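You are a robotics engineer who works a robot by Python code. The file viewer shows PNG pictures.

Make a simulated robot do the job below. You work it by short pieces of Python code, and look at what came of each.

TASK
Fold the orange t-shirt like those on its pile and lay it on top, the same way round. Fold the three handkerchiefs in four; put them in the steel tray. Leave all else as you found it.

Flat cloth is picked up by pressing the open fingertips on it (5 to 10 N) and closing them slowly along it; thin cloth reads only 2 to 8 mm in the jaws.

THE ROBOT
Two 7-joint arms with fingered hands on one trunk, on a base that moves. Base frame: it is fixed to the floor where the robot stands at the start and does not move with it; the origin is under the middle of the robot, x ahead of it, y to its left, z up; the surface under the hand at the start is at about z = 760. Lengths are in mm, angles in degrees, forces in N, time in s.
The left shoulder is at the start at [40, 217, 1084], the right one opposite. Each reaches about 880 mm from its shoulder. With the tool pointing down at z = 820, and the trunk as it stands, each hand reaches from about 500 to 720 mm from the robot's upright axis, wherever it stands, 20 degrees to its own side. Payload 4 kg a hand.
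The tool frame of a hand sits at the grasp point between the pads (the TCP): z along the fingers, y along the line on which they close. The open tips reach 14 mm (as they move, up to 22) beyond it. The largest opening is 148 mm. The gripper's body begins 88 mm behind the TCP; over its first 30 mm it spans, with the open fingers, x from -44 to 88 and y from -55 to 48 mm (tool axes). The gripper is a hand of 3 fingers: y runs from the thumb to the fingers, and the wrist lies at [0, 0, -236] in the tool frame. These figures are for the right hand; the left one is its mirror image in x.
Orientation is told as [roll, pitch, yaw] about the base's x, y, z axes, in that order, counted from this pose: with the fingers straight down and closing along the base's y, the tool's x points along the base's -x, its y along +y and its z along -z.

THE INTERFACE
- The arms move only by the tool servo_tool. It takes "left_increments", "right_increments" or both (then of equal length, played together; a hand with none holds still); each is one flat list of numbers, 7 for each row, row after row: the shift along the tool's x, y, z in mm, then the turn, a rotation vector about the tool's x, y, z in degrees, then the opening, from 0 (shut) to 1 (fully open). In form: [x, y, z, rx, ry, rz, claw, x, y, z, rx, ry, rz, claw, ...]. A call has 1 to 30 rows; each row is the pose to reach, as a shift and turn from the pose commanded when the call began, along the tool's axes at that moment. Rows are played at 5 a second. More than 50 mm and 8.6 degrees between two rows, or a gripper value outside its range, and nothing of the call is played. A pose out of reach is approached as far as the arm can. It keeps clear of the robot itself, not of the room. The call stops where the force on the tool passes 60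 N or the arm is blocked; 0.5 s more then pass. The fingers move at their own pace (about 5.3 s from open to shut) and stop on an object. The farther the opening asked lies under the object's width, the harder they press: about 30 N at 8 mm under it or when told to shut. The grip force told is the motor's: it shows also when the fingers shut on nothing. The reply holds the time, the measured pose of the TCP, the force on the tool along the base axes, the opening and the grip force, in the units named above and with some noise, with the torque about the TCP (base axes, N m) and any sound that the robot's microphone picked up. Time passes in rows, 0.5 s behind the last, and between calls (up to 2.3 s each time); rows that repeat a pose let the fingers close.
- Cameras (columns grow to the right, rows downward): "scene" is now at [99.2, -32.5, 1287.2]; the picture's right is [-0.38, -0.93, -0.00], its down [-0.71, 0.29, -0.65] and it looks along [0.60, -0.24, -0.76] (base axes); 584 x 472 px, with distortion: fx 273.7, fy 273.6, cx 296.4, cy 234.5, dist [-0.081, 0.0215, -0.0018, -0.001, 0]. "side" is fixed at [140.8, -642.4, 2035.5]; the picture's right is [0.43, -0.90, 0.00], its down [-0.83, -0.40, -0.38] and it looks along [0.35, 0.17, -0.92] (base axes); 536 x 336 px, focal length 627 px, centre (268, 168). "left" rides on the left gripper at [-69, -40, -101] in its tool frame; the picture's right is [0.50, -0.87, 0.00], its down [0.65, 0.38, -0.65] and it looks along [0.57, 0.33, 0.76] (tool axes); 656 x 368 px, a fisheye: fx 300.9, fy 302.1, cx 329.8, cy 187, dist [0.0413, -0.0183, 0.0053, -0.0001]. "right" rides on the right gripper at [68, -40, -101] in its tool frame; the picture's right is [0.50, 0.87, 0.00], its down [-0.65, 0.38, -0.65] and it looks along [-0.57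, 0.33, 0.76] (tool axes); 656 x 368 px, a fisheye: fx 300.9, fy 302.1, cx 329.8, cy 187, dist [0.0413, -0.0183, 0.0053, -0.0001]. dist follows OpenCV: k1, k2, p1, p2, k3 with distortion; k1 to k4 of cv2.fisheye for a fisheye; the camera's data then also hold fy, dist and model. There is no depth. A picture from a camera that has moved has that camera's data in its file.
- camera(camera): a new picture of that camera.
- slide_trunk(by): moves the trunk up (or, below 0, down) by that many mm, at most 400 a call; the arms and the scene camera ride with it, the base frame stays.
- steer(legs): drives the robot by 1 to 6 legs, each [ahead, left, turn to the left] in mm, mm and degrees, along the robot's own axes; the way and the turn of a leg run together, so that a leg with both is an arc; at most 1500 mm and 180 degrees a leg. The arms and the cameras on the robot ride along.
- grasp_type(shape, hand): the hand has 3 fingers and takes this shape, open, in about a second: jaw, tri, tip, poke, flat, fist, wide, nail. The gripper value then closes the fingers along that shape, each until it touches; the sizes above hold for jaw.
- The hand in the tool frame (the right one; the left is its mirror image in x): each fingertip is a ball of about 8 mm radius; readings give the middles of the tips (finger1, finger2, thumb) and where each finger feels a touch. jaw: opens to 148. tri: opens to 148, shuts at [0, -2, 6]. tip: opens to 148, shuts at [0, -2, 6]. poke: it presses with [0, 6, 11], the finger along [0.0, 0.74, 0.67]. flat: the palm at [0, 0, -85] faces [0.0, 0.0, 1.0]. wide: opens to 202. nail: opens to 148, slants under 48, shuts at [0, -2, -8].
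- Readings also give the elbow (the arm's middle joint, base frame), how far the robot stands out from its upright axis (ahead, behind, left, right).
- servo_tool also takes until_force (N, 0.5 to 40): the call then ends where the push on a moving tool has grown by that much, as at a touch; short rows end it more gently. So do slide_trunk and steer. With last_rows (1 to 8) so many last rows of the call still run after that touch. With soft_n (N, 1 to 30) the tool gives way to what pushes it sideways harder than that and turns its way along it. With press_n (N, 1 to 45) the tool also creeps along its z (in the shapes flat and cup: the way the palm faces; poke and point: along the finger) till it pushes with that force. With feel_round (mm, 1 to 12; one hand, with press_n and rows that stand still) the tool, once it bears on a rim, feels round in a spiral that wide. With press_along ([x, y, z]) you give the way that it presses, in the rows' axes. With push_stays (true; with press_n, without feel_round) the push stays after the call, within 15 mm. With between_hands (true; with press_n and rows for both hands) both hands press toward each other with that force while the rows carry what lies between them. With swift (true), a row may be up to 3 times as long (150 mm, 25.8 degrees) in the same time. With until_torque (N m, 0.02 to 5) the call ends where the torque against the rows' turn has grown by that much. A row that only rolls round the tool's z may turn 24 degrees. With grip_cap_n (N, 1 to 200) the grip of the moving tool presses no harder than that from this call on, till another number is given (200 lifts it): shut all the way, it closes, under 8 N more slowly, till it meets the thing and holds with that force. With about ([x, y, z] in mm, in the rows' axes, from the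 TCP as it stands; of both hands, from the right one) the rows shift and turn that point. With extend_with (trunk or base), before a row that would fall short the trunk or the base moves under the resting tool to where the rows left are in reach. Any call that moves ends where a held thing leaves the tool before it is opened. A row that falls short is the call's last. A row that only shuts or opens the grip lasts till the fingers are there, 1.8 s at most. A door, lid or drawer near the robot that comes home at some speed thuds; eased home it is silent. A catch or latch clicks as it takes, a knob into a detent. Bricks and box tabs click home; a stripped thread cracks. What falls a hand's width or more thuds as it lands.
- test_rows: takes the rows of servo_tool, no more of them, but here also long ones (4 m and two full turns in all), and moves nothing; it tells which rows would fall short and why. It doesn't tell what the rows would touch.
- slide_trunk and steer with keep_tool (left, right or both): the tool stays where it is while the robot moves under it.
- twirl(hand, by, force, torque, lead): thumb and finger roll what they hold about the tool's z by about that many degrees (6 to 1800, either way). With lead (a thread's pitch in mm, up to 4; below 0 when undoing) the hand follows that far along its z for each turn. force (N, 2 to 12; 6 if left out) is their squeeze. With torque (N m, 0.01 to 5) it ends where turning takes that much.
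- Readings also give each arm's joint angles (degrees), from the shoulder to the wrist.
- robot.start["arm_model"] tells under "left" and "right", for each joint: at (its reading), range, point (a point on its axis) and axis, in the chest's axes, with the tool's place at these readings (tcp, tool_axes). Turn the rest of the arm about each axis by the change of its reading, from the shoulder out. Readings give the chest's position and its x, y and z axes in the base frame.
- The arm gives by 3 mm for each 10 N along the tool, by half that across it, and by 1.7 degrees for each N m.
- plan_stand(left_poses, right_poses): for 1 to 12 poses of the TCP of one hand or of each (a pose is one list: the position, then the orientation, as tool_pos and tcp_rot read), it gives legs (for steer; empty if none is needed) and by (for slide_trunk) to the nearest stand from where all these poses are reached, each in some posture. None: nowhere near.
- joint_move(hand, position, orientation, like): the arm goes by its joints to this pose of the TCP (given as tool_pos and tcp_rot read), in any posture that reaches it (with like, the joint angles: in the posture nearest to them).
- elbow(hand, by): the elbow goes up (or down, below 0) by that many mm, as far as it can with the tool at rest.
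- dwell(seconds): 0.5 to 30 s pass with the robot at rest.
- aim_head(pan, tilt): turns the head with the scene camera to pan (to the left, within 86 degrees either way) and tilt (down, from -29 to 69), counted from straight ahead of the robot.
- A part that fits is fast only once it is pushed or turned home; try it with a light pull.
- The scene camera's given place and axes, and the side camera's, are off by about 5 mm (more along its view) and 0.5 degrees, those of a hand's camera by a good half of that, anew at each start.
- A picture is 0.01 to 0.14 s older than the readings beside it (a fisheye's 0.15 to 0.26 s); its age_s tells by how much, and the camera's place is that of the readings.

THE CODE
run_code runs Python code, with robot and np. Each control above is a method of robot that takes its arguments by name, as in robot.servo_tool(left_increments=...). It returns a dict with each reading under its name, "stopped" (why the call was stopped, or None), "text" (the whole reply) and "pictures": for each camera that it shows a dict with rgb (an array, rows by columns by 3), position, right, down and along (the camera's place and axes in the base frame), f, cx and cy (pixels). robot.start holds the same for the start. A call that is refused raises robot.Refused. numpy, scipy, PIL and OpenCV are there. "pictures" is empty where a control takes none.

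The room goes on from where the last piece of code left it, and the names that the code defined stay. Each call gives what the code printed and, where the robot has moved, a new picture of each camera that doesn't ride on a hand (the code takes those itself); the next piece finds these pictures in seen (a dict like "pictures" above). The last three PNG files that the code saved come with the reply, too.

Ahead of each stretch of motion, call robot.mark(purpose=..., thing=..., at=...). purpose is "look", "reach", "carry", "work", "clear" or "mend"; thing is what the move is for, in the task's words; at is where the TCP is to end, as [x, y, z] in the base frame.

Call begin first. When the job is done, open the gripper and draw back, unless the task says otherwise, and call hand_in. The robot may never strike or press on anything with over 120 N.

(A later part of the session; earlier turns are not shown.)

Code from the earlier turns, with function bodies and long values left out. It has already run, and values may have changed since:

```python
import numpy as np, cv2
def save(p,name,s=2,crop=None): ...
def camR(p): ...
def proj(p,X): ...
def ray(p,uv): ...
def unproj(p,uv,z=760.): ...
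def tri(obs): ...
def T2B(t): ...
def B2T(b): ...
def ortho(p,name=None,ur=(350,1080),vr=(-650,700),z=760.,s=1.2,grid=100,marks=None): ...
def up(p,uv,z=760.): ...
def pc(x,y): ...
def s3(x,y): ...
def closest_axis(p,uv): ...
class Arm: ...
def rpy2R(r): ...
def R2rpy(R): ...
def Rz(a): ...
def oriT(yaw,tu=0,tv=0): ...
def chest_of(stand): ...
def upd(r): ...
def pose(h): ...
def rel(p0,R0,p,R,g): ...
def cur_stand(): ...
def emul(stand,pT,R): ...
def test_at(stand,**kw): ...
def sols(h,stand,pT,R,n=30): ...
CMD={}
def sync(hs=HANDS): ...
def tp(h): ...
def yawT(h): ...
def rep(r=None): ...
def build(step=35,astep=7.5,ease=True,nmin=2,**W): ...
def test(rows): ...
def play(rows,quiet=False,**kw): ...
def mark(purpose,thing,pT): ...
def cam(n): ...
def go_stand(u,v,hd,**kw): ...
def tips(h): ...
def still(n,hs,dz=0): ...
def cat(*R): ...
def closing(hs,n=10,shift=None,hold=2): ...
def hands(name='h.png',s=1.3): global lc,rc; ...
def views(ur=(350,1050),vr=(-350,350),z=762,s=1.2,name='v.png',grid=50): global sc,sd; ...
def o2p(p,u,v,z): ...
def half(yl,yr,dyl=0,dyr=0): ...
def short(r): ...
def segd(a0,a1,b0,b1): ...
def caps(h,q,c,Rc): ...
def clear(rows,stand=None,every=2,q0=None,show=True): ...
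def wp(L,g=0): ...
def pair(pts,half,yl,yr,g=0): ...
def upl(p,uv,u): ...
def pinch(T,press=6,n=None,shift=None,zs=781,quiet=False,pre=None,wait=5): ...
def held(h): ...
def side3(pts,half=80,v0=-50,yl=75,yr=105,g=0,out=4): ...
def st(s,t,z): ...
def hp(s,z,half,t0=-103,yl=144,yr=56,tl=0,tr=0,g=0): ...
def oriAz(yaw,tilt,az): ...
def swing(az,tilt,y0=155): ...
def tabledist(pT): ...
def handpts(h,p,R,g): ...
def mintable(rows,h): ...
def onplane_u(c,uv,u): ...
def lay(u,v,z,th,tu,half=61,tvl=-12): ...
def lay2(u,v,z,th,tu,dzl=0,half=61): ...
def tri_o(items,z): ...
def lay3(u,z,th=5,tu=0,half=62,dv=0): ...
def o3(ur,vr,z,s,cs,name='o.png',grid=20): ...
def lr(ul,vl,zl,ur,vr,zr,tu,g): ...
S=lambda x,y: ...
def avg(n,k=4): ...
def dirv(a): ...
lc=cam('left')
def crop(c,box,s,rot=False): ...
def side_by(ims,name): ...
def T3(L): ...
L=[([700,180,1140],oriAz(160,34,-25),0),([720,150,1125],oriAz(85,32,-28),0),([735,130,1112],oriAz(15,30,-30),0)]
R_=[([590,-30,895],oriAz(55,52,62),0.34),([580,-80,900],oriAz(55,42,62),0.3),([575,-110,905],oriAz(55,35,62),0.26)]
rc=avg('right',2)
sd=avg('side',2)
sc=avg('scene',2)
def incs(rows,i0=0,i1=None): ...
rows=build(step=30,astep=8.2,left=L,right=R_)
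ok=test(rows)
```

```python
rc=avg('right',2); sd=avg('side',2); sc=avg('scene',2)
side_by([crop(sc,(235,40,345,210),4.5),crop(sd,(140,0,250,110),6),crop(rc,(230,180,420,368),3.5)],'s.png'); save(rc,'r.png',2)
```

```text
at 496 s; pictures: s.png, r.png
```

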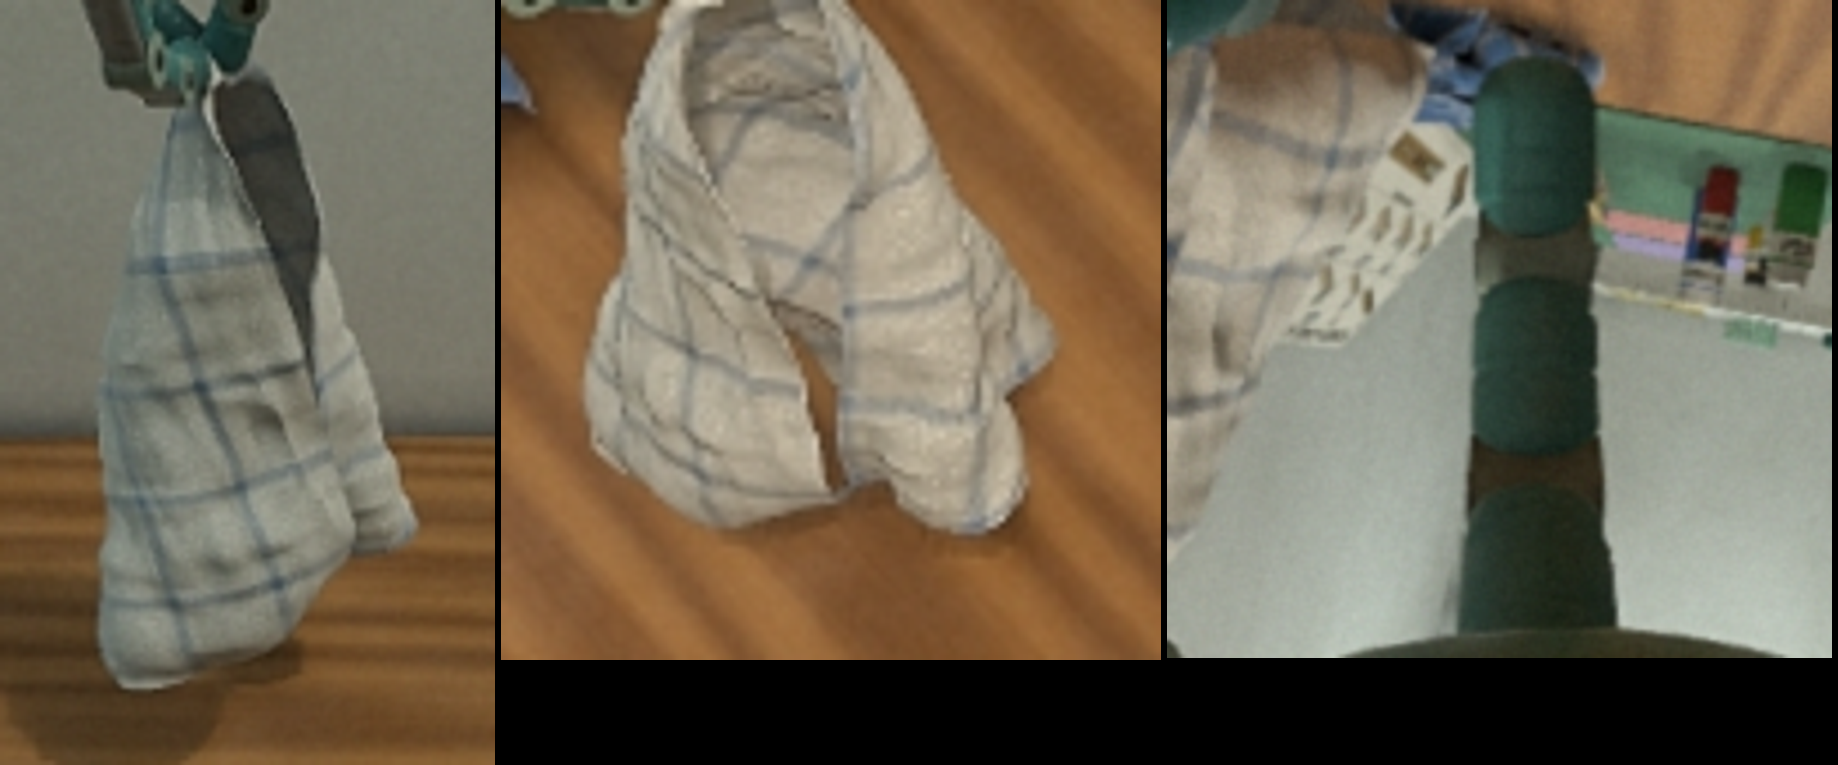

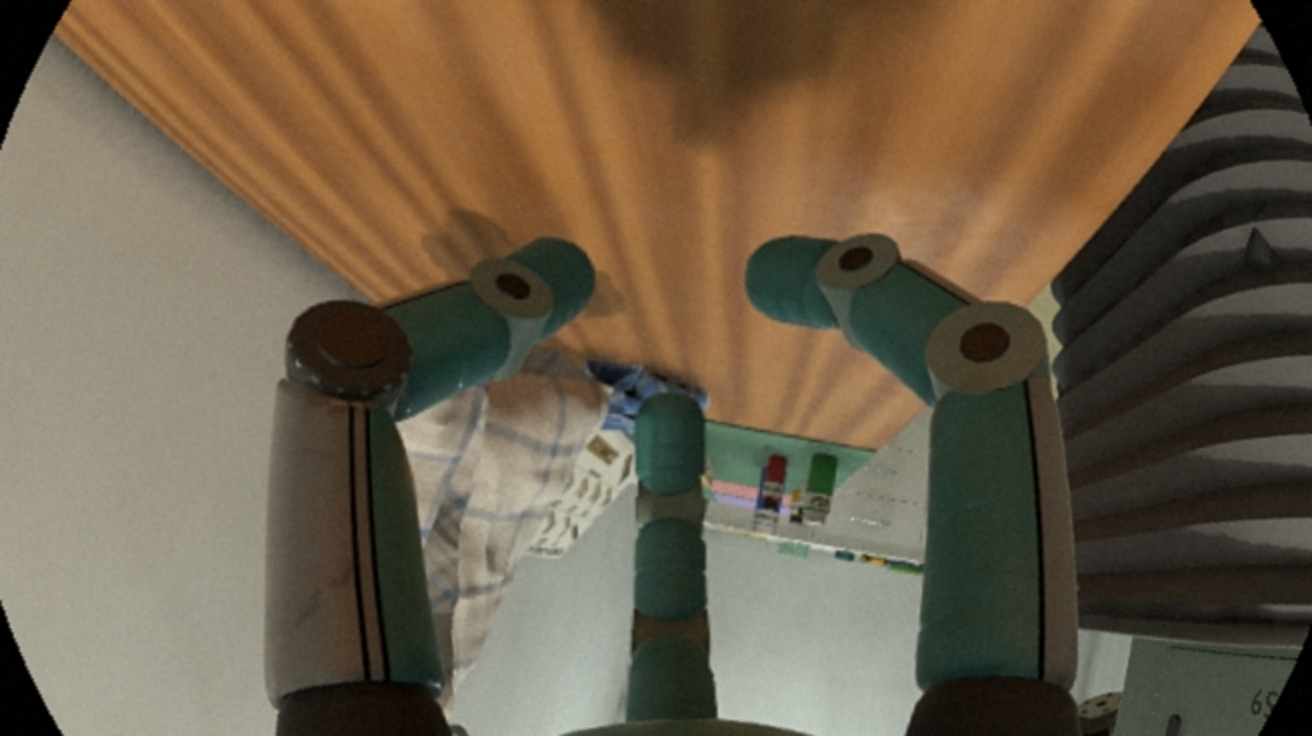

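```python
L=[([680,30,1112],oriAz(18,30,-45),0),([625,-25,1100],oriAz(22,28,-60),0),([618,20,1040],oriAz(24,24,-65),0),([615,120,940],oriAz(26,20,-75),0),([612,220,845],oriAz(28,18,-85),0),([610,290,795],oriAz(30,18,-90),0)]
R_=[([560,-170,915],oriAz(58,25,62),0.25),([540,-230,925],oriAz(62,15,62),0.25),([540,-230,925],oriAz(62,10,62),0.25),([550,-190,915],oriT(64,2,4),0.25),([570,-110,900],oriT(64,0,0),0.25),([590,-40,885],oriT(64),0.25)]
rows=build(step=30,left=L,right=R_); clear(rows); ok=test(rows)
if ok:
    mark('work','white handkerchief',L[-1][0])
    r=play(rows); print(held('left')); hands(s=1.4); views((420,800),(-150,350),770,1.7)
```

```text
clearance (177, 8, 'palm', 'palm') ik err 0.2 {'left': [84, 46, -91, 100, -109, 84, -32], 'right': [86, 34, -76, 105, -136, 128, 50]}
test 24 rows: every row is in reach
  | left joints allow a turn about the tool's z of: [140.0, -240.0]
  | right joints allow a turn about the tool's z of: [140.0, -240.0]
L T [609.3 291.  794.6] yaw 31.2 zT [ 0.   -0.31 -0.95] F [-0.8  0.2  0.1] w 14.0 gf 30.0 q [84, 47, -91, 102, -109, 84, -31]
R T [589.7 -39.3 884.6] yaw 63.9 zT [-0. -0. -1.] F [ 0.6 -1.5 -0.7] w 36.6 gf 0.1 q [86, 34, -76, 106, -136, 128, 51]
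t 501.6 stand [ 108.   113.3    0.1 1077.1]
True
at 502 s; pictures: scene, side, h.png, v.png
```

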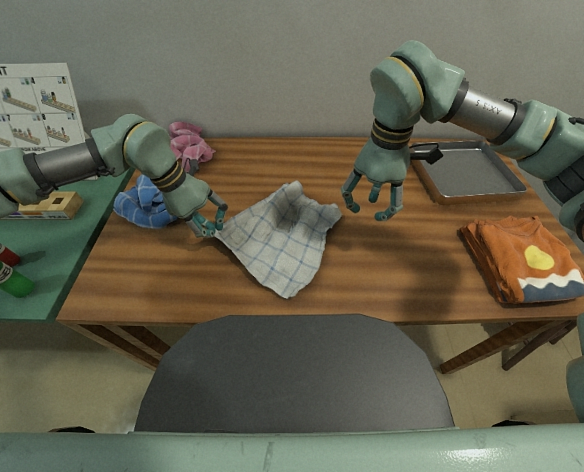

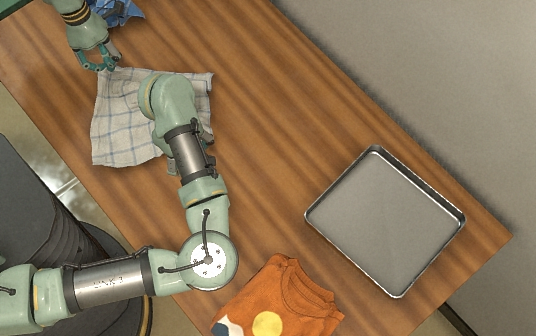

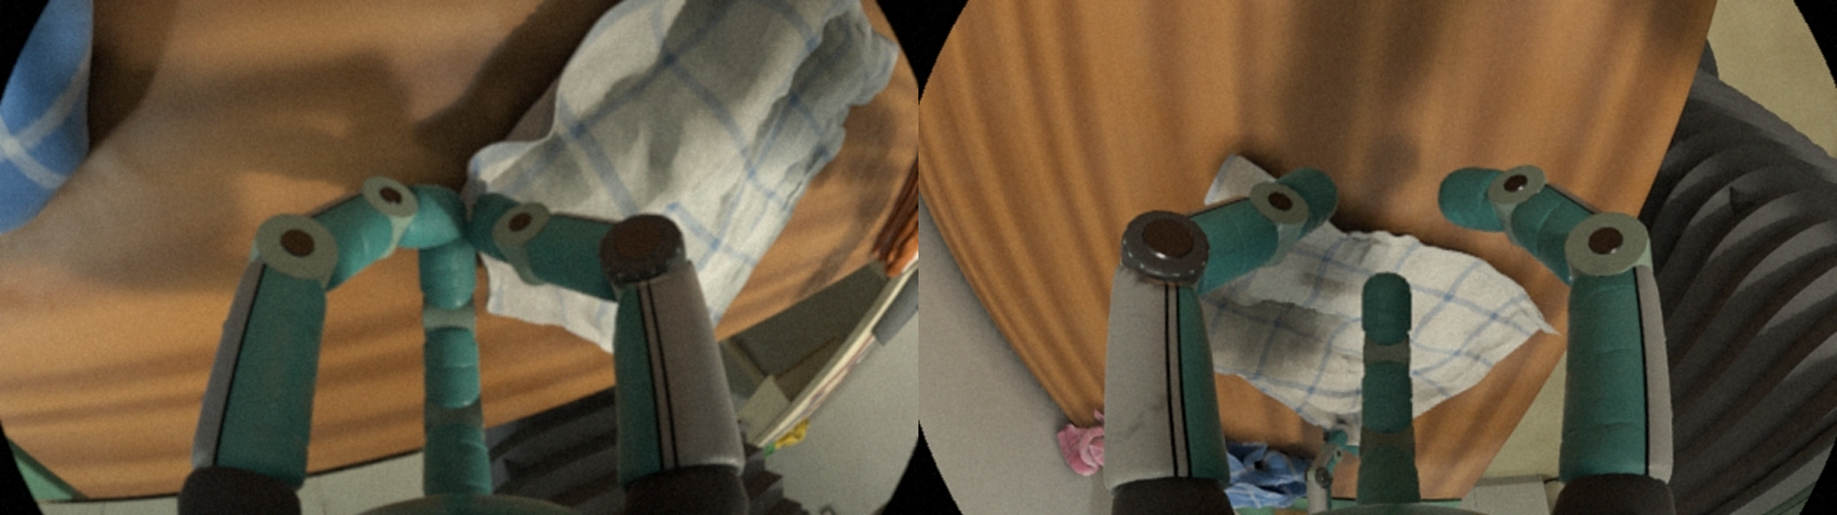

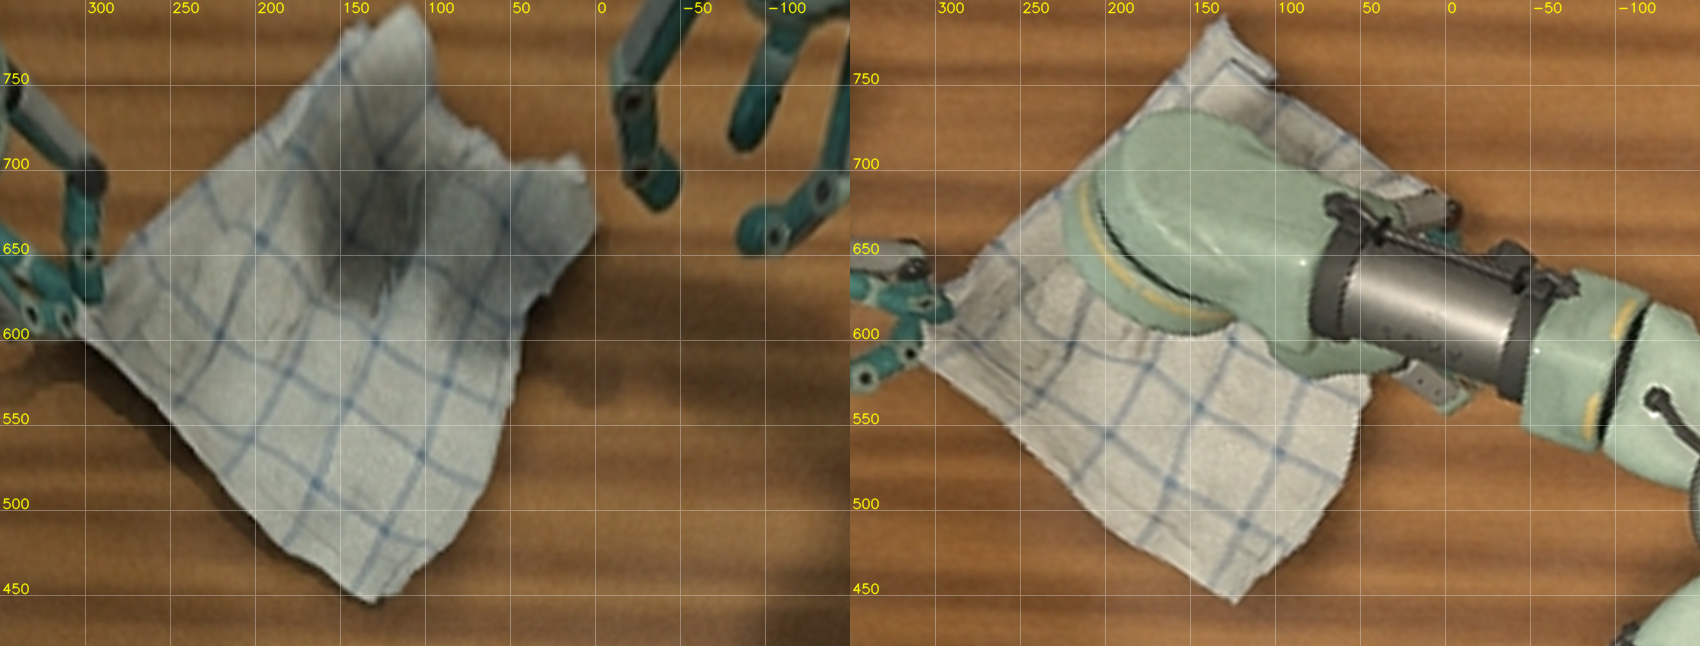

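```python
mark('reach','white handkerchief',(765,118,850))
rows=build(step=30,right=[([690,40,880],oriT(68,6,3),0.22),([762,112,850],oriT(72,13,5),0.2)]); clear(rows); ok=test(rows)
rcA=cam('right')
if ok:
    r=play(rows); rc=avg('right',2); sd=avg('side',2); sc=avg('scene',2); save(rc,'r.png',2.2)
    side_by([crop(sc,(255,160,345,240),7),crop(rc,(230,40,430,220),3.5)],'s.png')
```

```text
clearance (144, 9, 'palm', 'palm') ik err 0.3 {'left': [84, 47, -91, 102, -109, 84, -31], 'right': [84, 5, -75, 59, -143, 105, 37]}
test 10 rows: every row is in reach
  | right joints allow a turn about the tool's z of: [140.0, -220.0]
L T [609.4 291.2 794.6] yaw 31.2 zT [ 0.   -0.31 -0.95] F [-0.8  0.2  0.1] w 14.0 gf 29.9 q [84, 47, -91, 102, -109, 84, -31]
R T [761.8 112.5 849.8] yaw 71.2 zT [ 0.22  0.08 -0.97] F [ 0.2 -2.5 -1.3] w 29.3 gf 0.1 q [84, 6, -77, 60, -141, 104, 38]
t 505.0 stand [ 108.   113.3    0.1 1077.1]
at 505 s; pictures: scene, side, r.png, s.png
```

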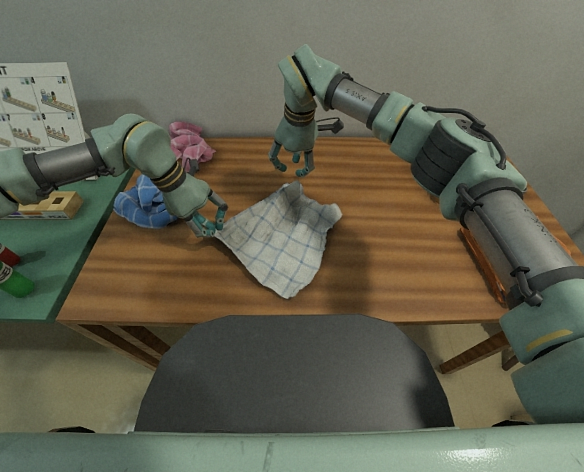

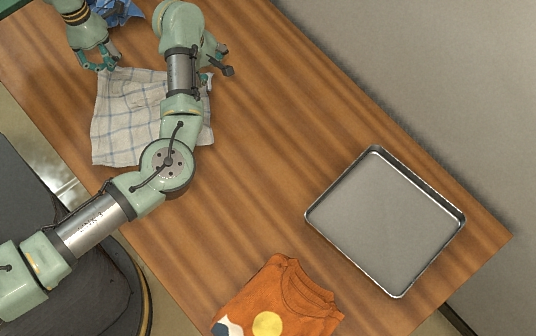

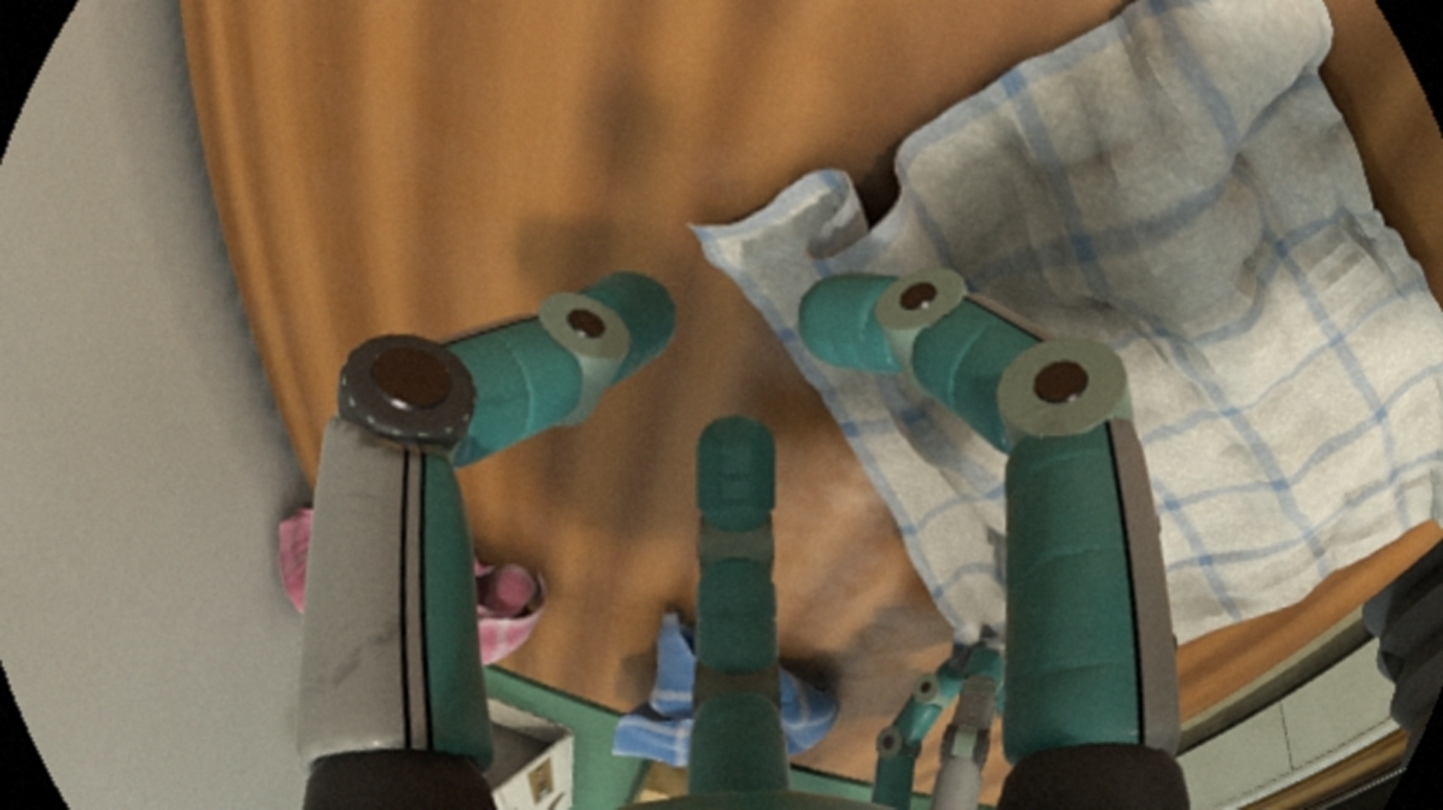

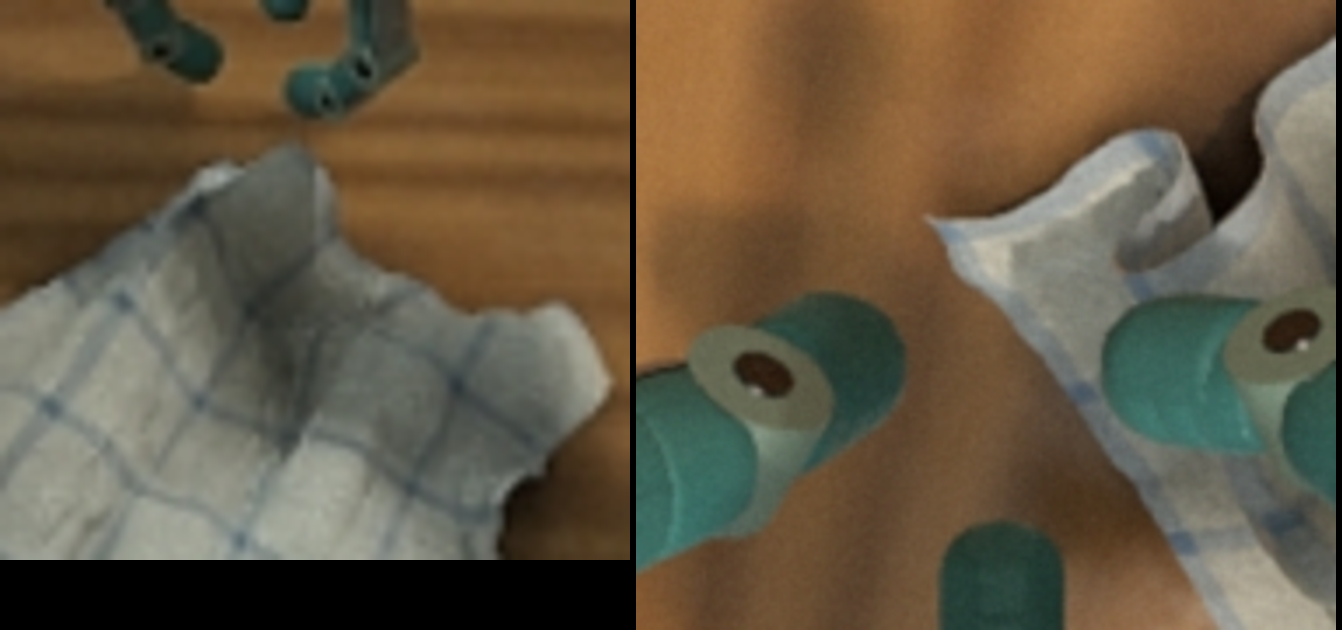

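```python
print('tip',T3([(rc,(690/2.2,224/2.2)),(sd,np.ravel(proj(sd,T2B([791,130,770]))))]))
print('pleat',T3([(rc,(835/2.2,175/2.2)),(sd,np.ravel(proj(sd,T2B([757,103,770]))))]),T3([(rc,(835/2.2,175/2.2)),(sc,(255+300/7,160+148/7))]))
for z in (762,770,780,790): print(up(rc,(690/2.2,224/2.2),z),up(rc,(230+(1080-636)/3.5,40+392/3.5),z))
o3((640,840),(-20,220),772,3.5,[rc,sd])
```

```text
tip (array([790., 128., 773.]), [0.6, 0.6])
pleat (array([753.,  95., 784.]), [0.9, 0.9]) (array([756.,  99., 796.]), [9.5, 9.5])
[[792. 133. 762.]] [[752. 164. 762.]]
[[790. 129. 770.]] [[752. 158. 770.]]
[[788. 123. 780.]] [[752. 151. 780.]]
[[786. 117. 790.]] [[753. 143. 790.]]
at 505 s; pictures: o.png
```

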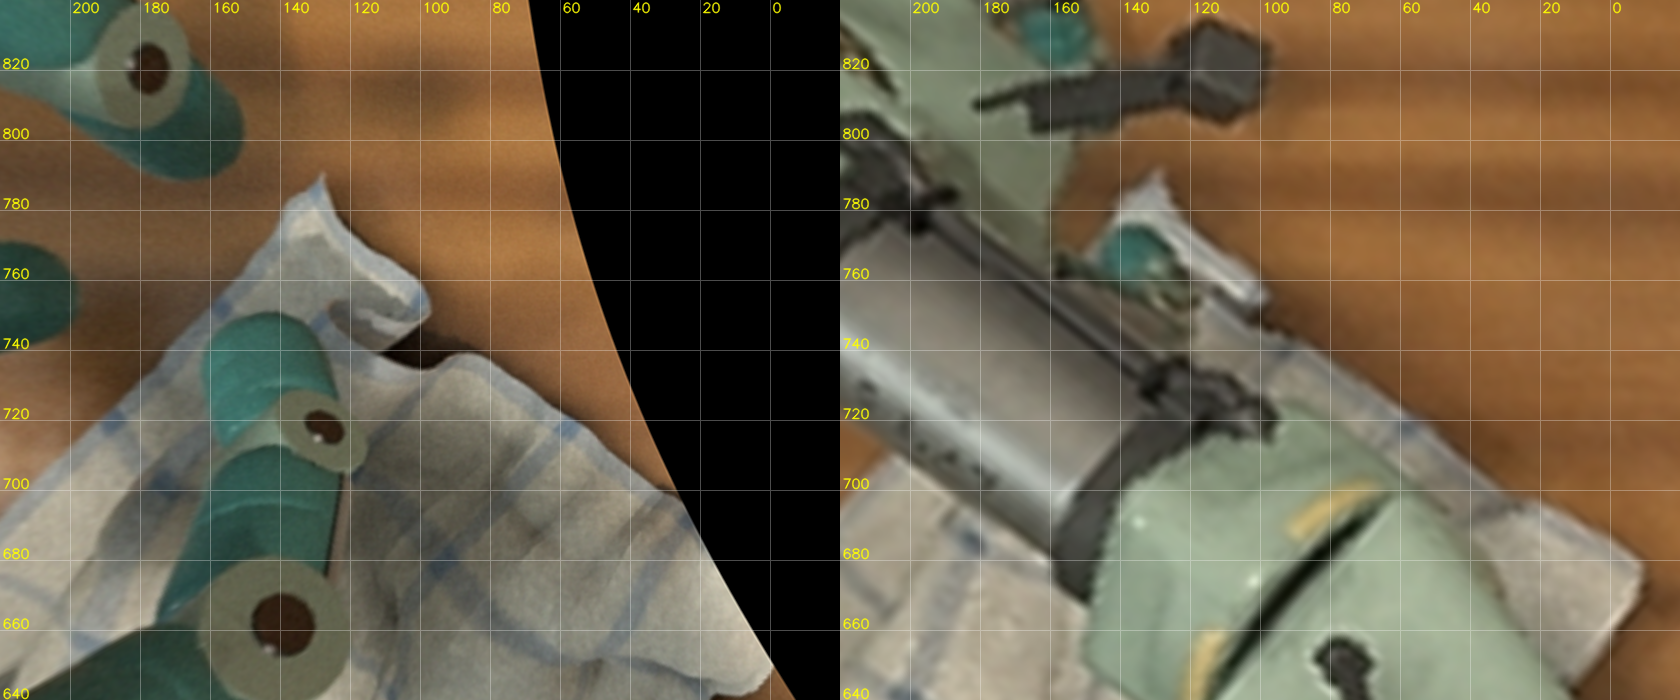

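```python
mark('reach','white handkerchief',(770,130,775))
r=pinch({'right':(770,130,108,782,8,4)},press=7,n=9,pre={'right':[([768,127,815],oriT(100,10,4),0.2)]})
print(held('right')); rc=cam('right'); save(rc,'r.png',2)
```

```text
| left_mean force: [-0.38, 0.54, -0.64]
  | right_mean force: [-1.29, -2.09, 6.27]
  | right joints allow a turn about the tool's z of: [180.0, -170.0]
L T [609.2 291.  794.7] yaw 31.2 zT [-0.   -0.31 -0.95] F [-0.7  0.2 -0.8] w 14.0 gf 29.9 q [84, 47, -91, 101, -109, 84, -31]
R T [772.4 130.6 770.9] yaw 107.9 zT [ 0.14  0.07 -0.99] F [-0.1 -2.   6.1] w 13.4 gf 29.5 q [81, -4, -83, 39, -132, 94, -4]
t 512.3 stand [ 108.   113.3    0.1 1077.1]
True
at 512 s; pictures: scene, side, r.png
```

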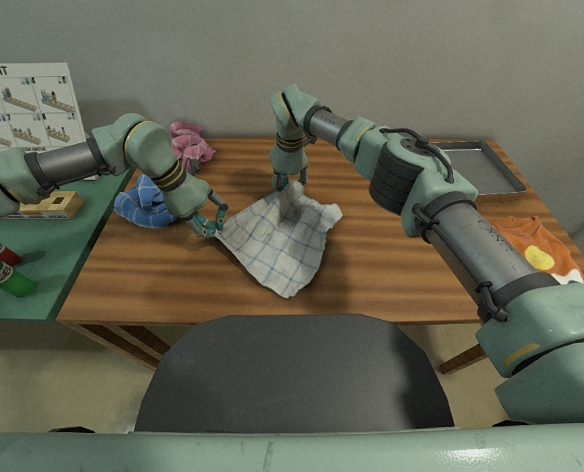

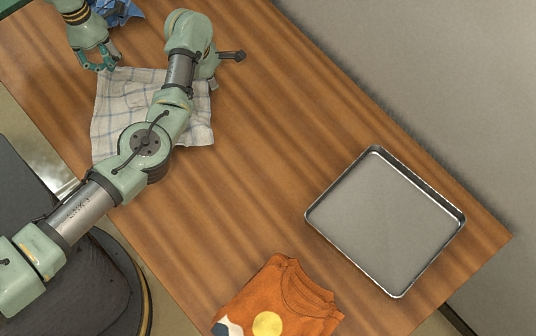

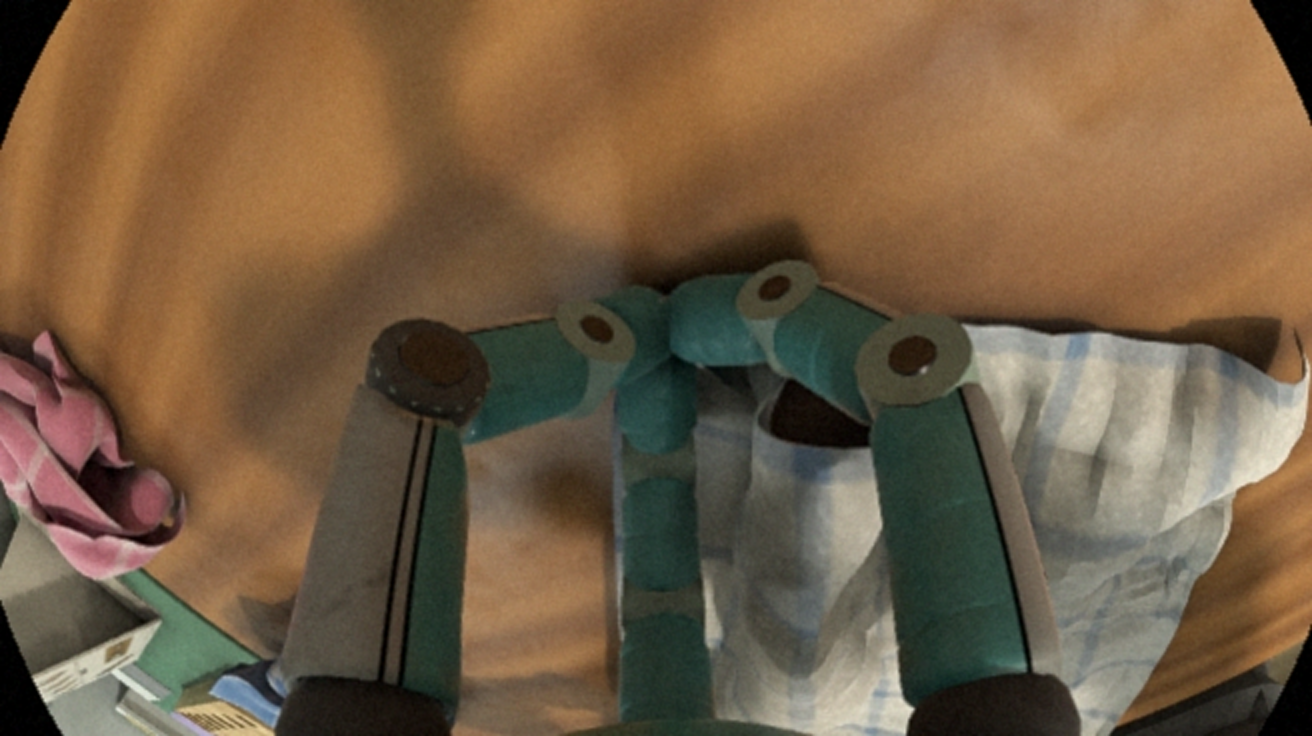

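```python
def hk(c,z,th,half,yl,yr,tl=(0,0),tr=(0,0),g=0):
    """c centre (u,v); hand line turned th from the v axis (right hand farther for th>0)"""
    n=np.array([-np.sin(np.radians(th)),np.cos(np.radians(th))]); c=np.array(c,float)
    return (list(c+half*n)+[z],oriT(yl,*tl),g),(list(c-half*n)+[z],oriT(yr,*tr),g)
th=68; dn=dirv(th+180)   # direction in which the cloth trails from the hands
F0=np.array([565.,15.])  # middle of the free edge
def at(s): return F0-s*dn
P=[hk((680,198),815,47,111,33,109,(0,-15),(10,5)),hk((630,130),905,56,111,42,117,(3,-12),(12,6)),hk(at(10),1005,th,111,52,126,(8,-12),(12,4)),
   hk(at(25),985,th,111,52,126,(6,-12),(12,4)),hk(at(120),900,th,111,52,126,(3,-12),(12,6)),hk(at(215),825,th,111,52,126,(0,-12),(12,8))]
rows=build(step=28,left=[p[0] for p in P],right=[p[1] for p in P]); clear(rows); ok=test(rows)
print([np.round(p[0][0]).tolist() for p in P],[np.round(p[1][0]).tolist() for p in P])
if ok:
    mark('work','white handkerchief',P[-1][1][0])
    r=play(rows); print(held('left'),held('right')); hands(s=1.4); views((400,800),(-150,350),765,1.7)
```

```text
clearance (92, 24, 'wrist', 'wrist') ik err 0.4 {'left': [87, 44, -90, 118, -117, 93, 8], 'right': [85, -1, -83, 55, -132, 94, -9]}
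test 25 rows: every row is in reach
[[599.0, 274.0, 815.0], [538.0, 192.0, 905.0], [466.0, 66.0, 1005.0], [471.0, 80.0, 985.0], [507.0, 168.0, 900.0], [543.0, 256.0, 825.0]] [[761.0, 122.0, 815.0], [722.0, 68.0, 905.0], [672.0, -17.0, 1005.0], [677.0, -3.0, 985.0], [713.0, 85.0, 900.0], [748.0, 173.0, 825.0]]
  | left joints allow a turn about the tool's z of: [180.0, -200.0]
  | right joints allow a turn about the tool's z of: [190.0, -170.0]
L T [541.8 257.2 824.2] yaw 52.7 zT [-0.   -0.21 -0.98] F [-1.1  0.2  0.2] w 13.9 gf 30.3 q [86, 45, -89, 119, -118, 93, 8]
R T [747.8 172.6 824. ] yaw 126.1 zT [ 0.21  0.13 -0.97] F [ 0.4 -2.4 -1.3] w 13.2 gf 30.2 q [86, 0, -85, 56, -130, 94, -8]
t 518.8 stand [ 108.   113.3    0.1 1077.7]
True True
at 519 s; pictures: scene, side, h.png, v.png
```

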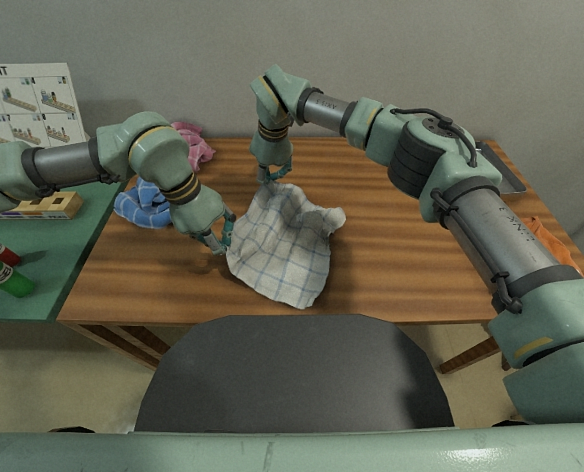

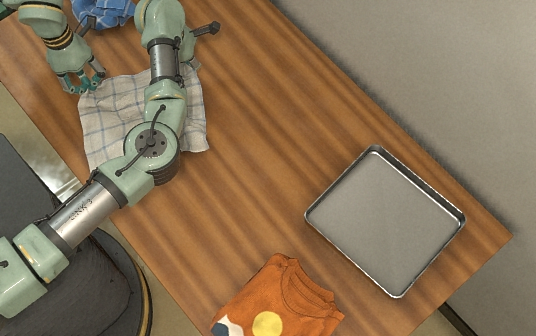

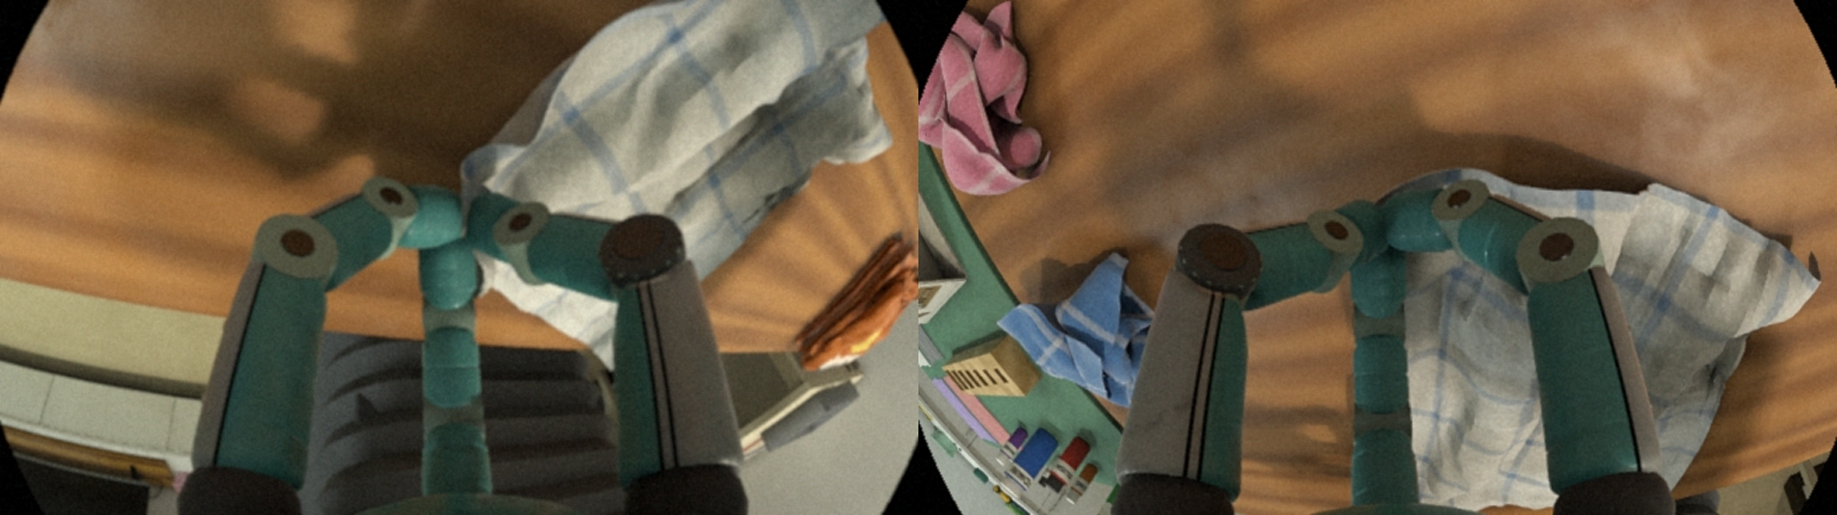

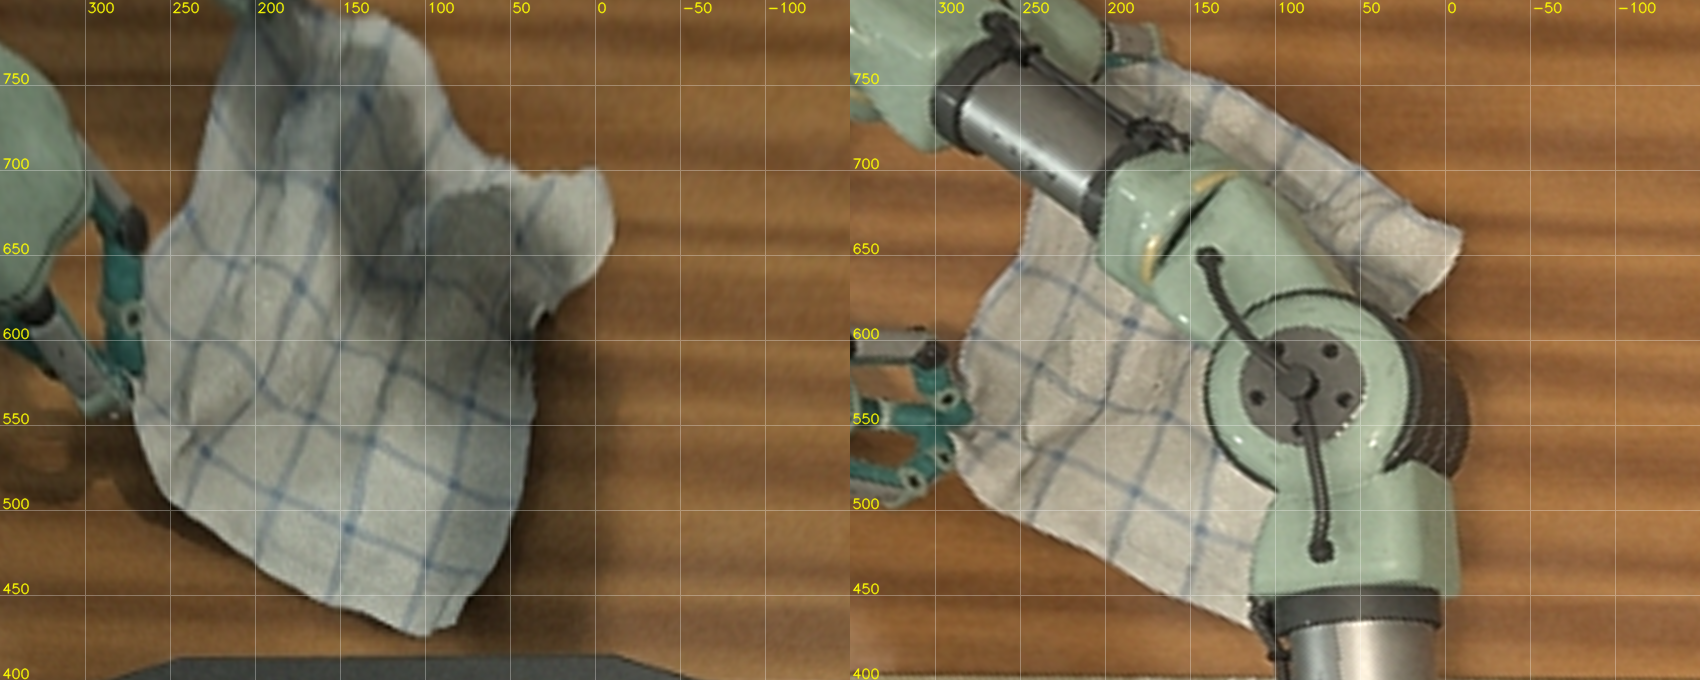

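```python
Ls=np.array([542,257.]); Le=np.array([455,107.]); Rs=np.array([748,173.]); Re=np.array([660,24.])
def fp(f,z,tl=-12,tr=8): return (list(Ls+f*(Le-Ls))+[z],oriT(52,2,tl),0),(list(Rs+f*(Re-Rs))+[z],oriT(126,10,tr),0)
P=[fp(0.15,858),fp(0.45,880,-10,6),fp(0.75,850,-6,6),fp(0.92,820,-3,6)]
rows=build(step=20,left=[p[0] for p in P],right=[p[1] for p in P]); clear(rows); ok=test(rows)
if ok:
    mark('work','white handkerchief',P[-1][1][0])
    r=play(rows); print(held('left'),held('right')); hands(s=1.4); views((380,780),(-150,300),770,1.9)
```

```text
clearance (74, 12, 'wrist', 'wrist') ik err 0.1 {'left': [89, 16, -93, 124, -128, 104, 38], 'right': [84, 26, -86, 93, -132, 99, 1]}
test 13 rows: every row is in reach
  | left joints allow a turn about the tool's z of: [230.0, -160.0]
  | right joints allow a turn about the tool's z of: [190.0, -180.0]
L T [461.4 119.1 819.5] yaw 51.9 zT [ 0.03 -0.05 -1.  ] F [-0.9  0.7  0.3] w 13.9 gf 30.2 q [89, 17, -93, 125, -128, 104, 38]
R T [666.3  35.2 819.6] yaw 126.1 zT [ 0.17  0.11 -0.98] F [ 0.7 -1.8 -1. ] w 13.2 gf 30.4 q [84, 26, -85, 94, -133, 100, 2]
t 522.4 stand [ 107.9  113.3    0.1 1076.4]
True True
at 522 s; pictures: scene, side, h.png, v.png
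```

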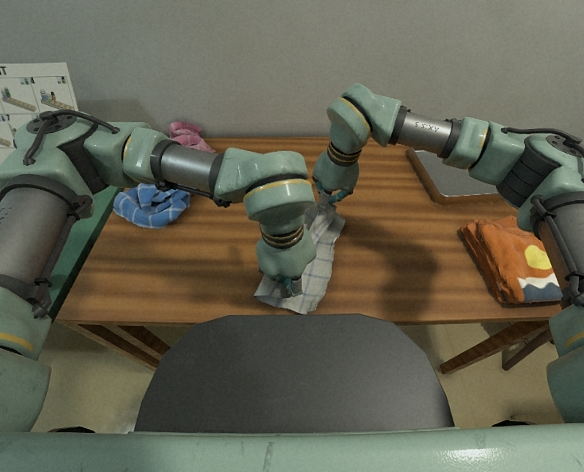

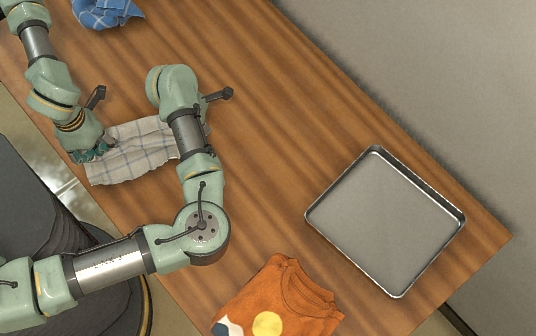

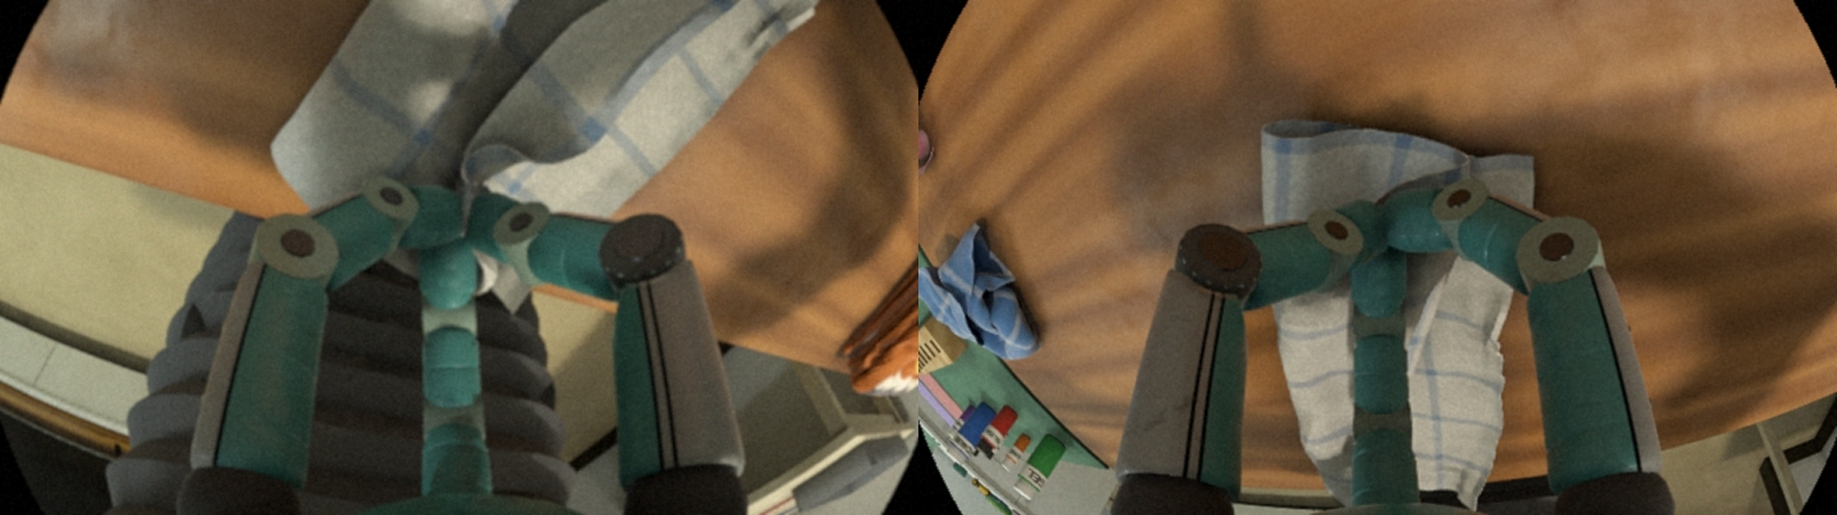

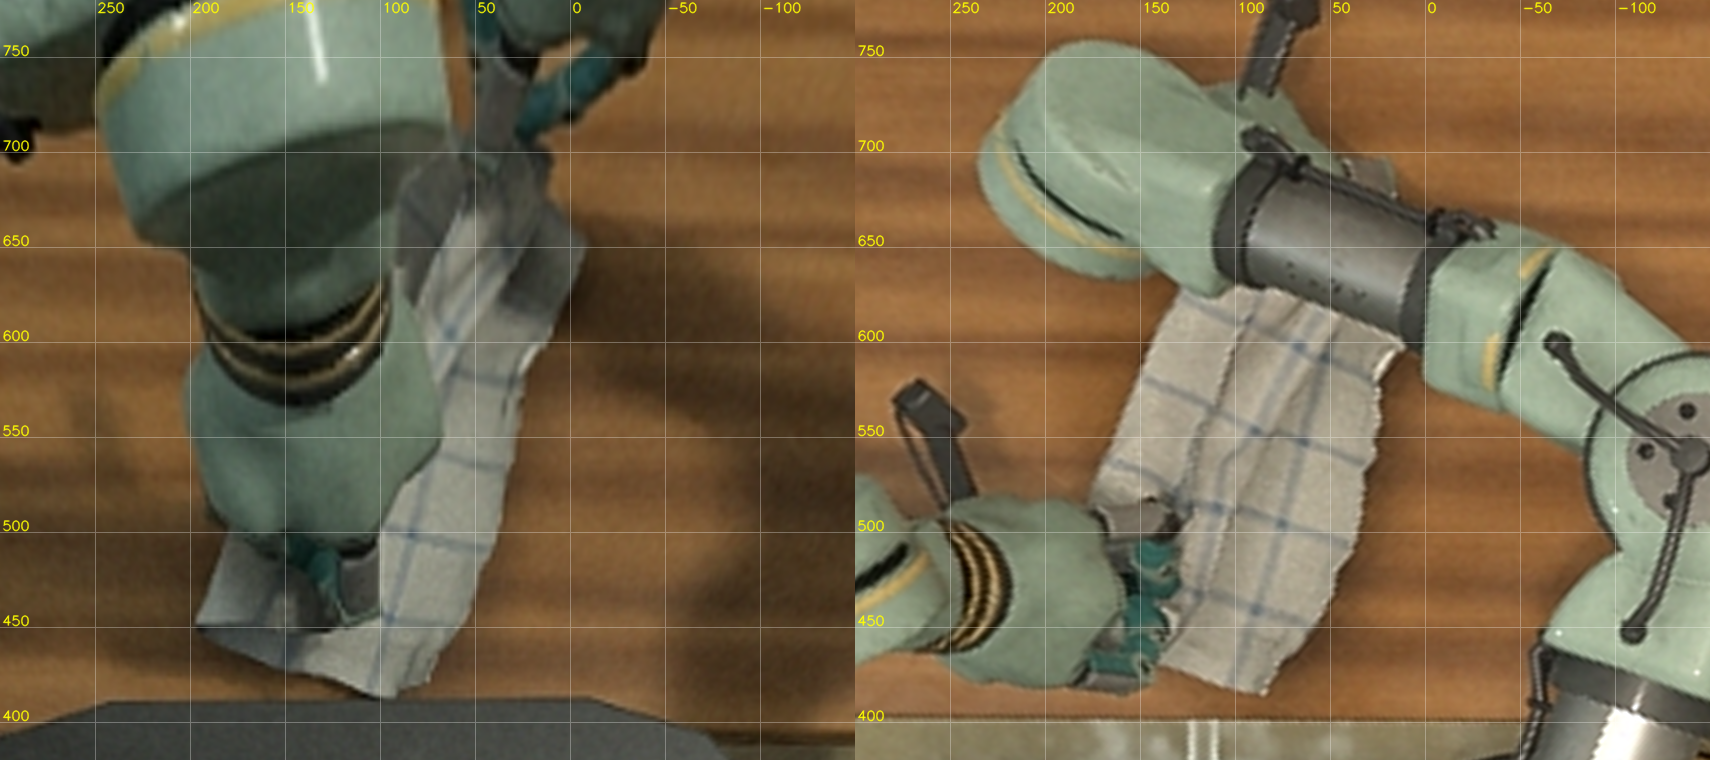

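```python
P=[(([447,103,797],oriT(52,2,0),0),([655,24,797],oriT(126,9,6),0)),
   (([440,96,781],oriT(52,2,2),0),([650,19,780],oriT(126,8,6),0)),
   (([439,94,781],oriT(52,2,2),0.13),([650,18,780],oriT(126,8,6),0.13)),
   (([440,92,815],oriT(56,2,0),0.18),([650,12,812],oriT(120,6,6),0.18)),
   (([540,150,850],oriT(85,2,-10),0.22),([648,-10,835],oriT(90,3,6),0.22)),
   (([675,125,835],oriT(115,3,-10),0.24),([645,-20,835],oriT(60,0,6),0.24))]
rows=build(step=24,left=[p[0] for p in P],right=[p[1] for p in P]); clear(rows); ok=test(rows)
if ok:
    mark('work','white handkerchief',P[1][1][0])
    r=play(rows); hands(s=1.4); sc=cam('scene'); sd=cam('side'); o3((380,760),(-80,260),765,1.8,[lc,sc,rc],grid=50)
```

```text
clearance (52, 19, 'palm', 'palm') ik err 0.5 {'left': [84, 16, -81, 79, -127, 103, 56], 'right': [80, 30, -75, 91, -134, 116, 50]}
test 20 rows: every row is in reach
  | left joints allow a turn about the tool's z of: [230.0, -130.0]
  | right joints allow a turn about the tool's z of: [140.0, -230.0]
L T [674.4 124.9 833.7] yaw 114.7 zT [ 0.05 -0.17 -0.98] F [-1.2  0.8  0.3] w 34.7 gf 0.1 q [84, 16, -82, 81, -127, 102, 57]
R T [644.9 -20.  834.8] yaw 60.2 zT [-0.01  0.1  -0.99] F [ 0.5 -1.2 -1. ] w 35.3 gf 0.1 q [80, 30, -75, 92, -135, 117, 51]
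t 527.3 stand [ 108.   113.3    0.1 1077.1]
at 527 s; pictures: scene, side, h.png, o.png
```

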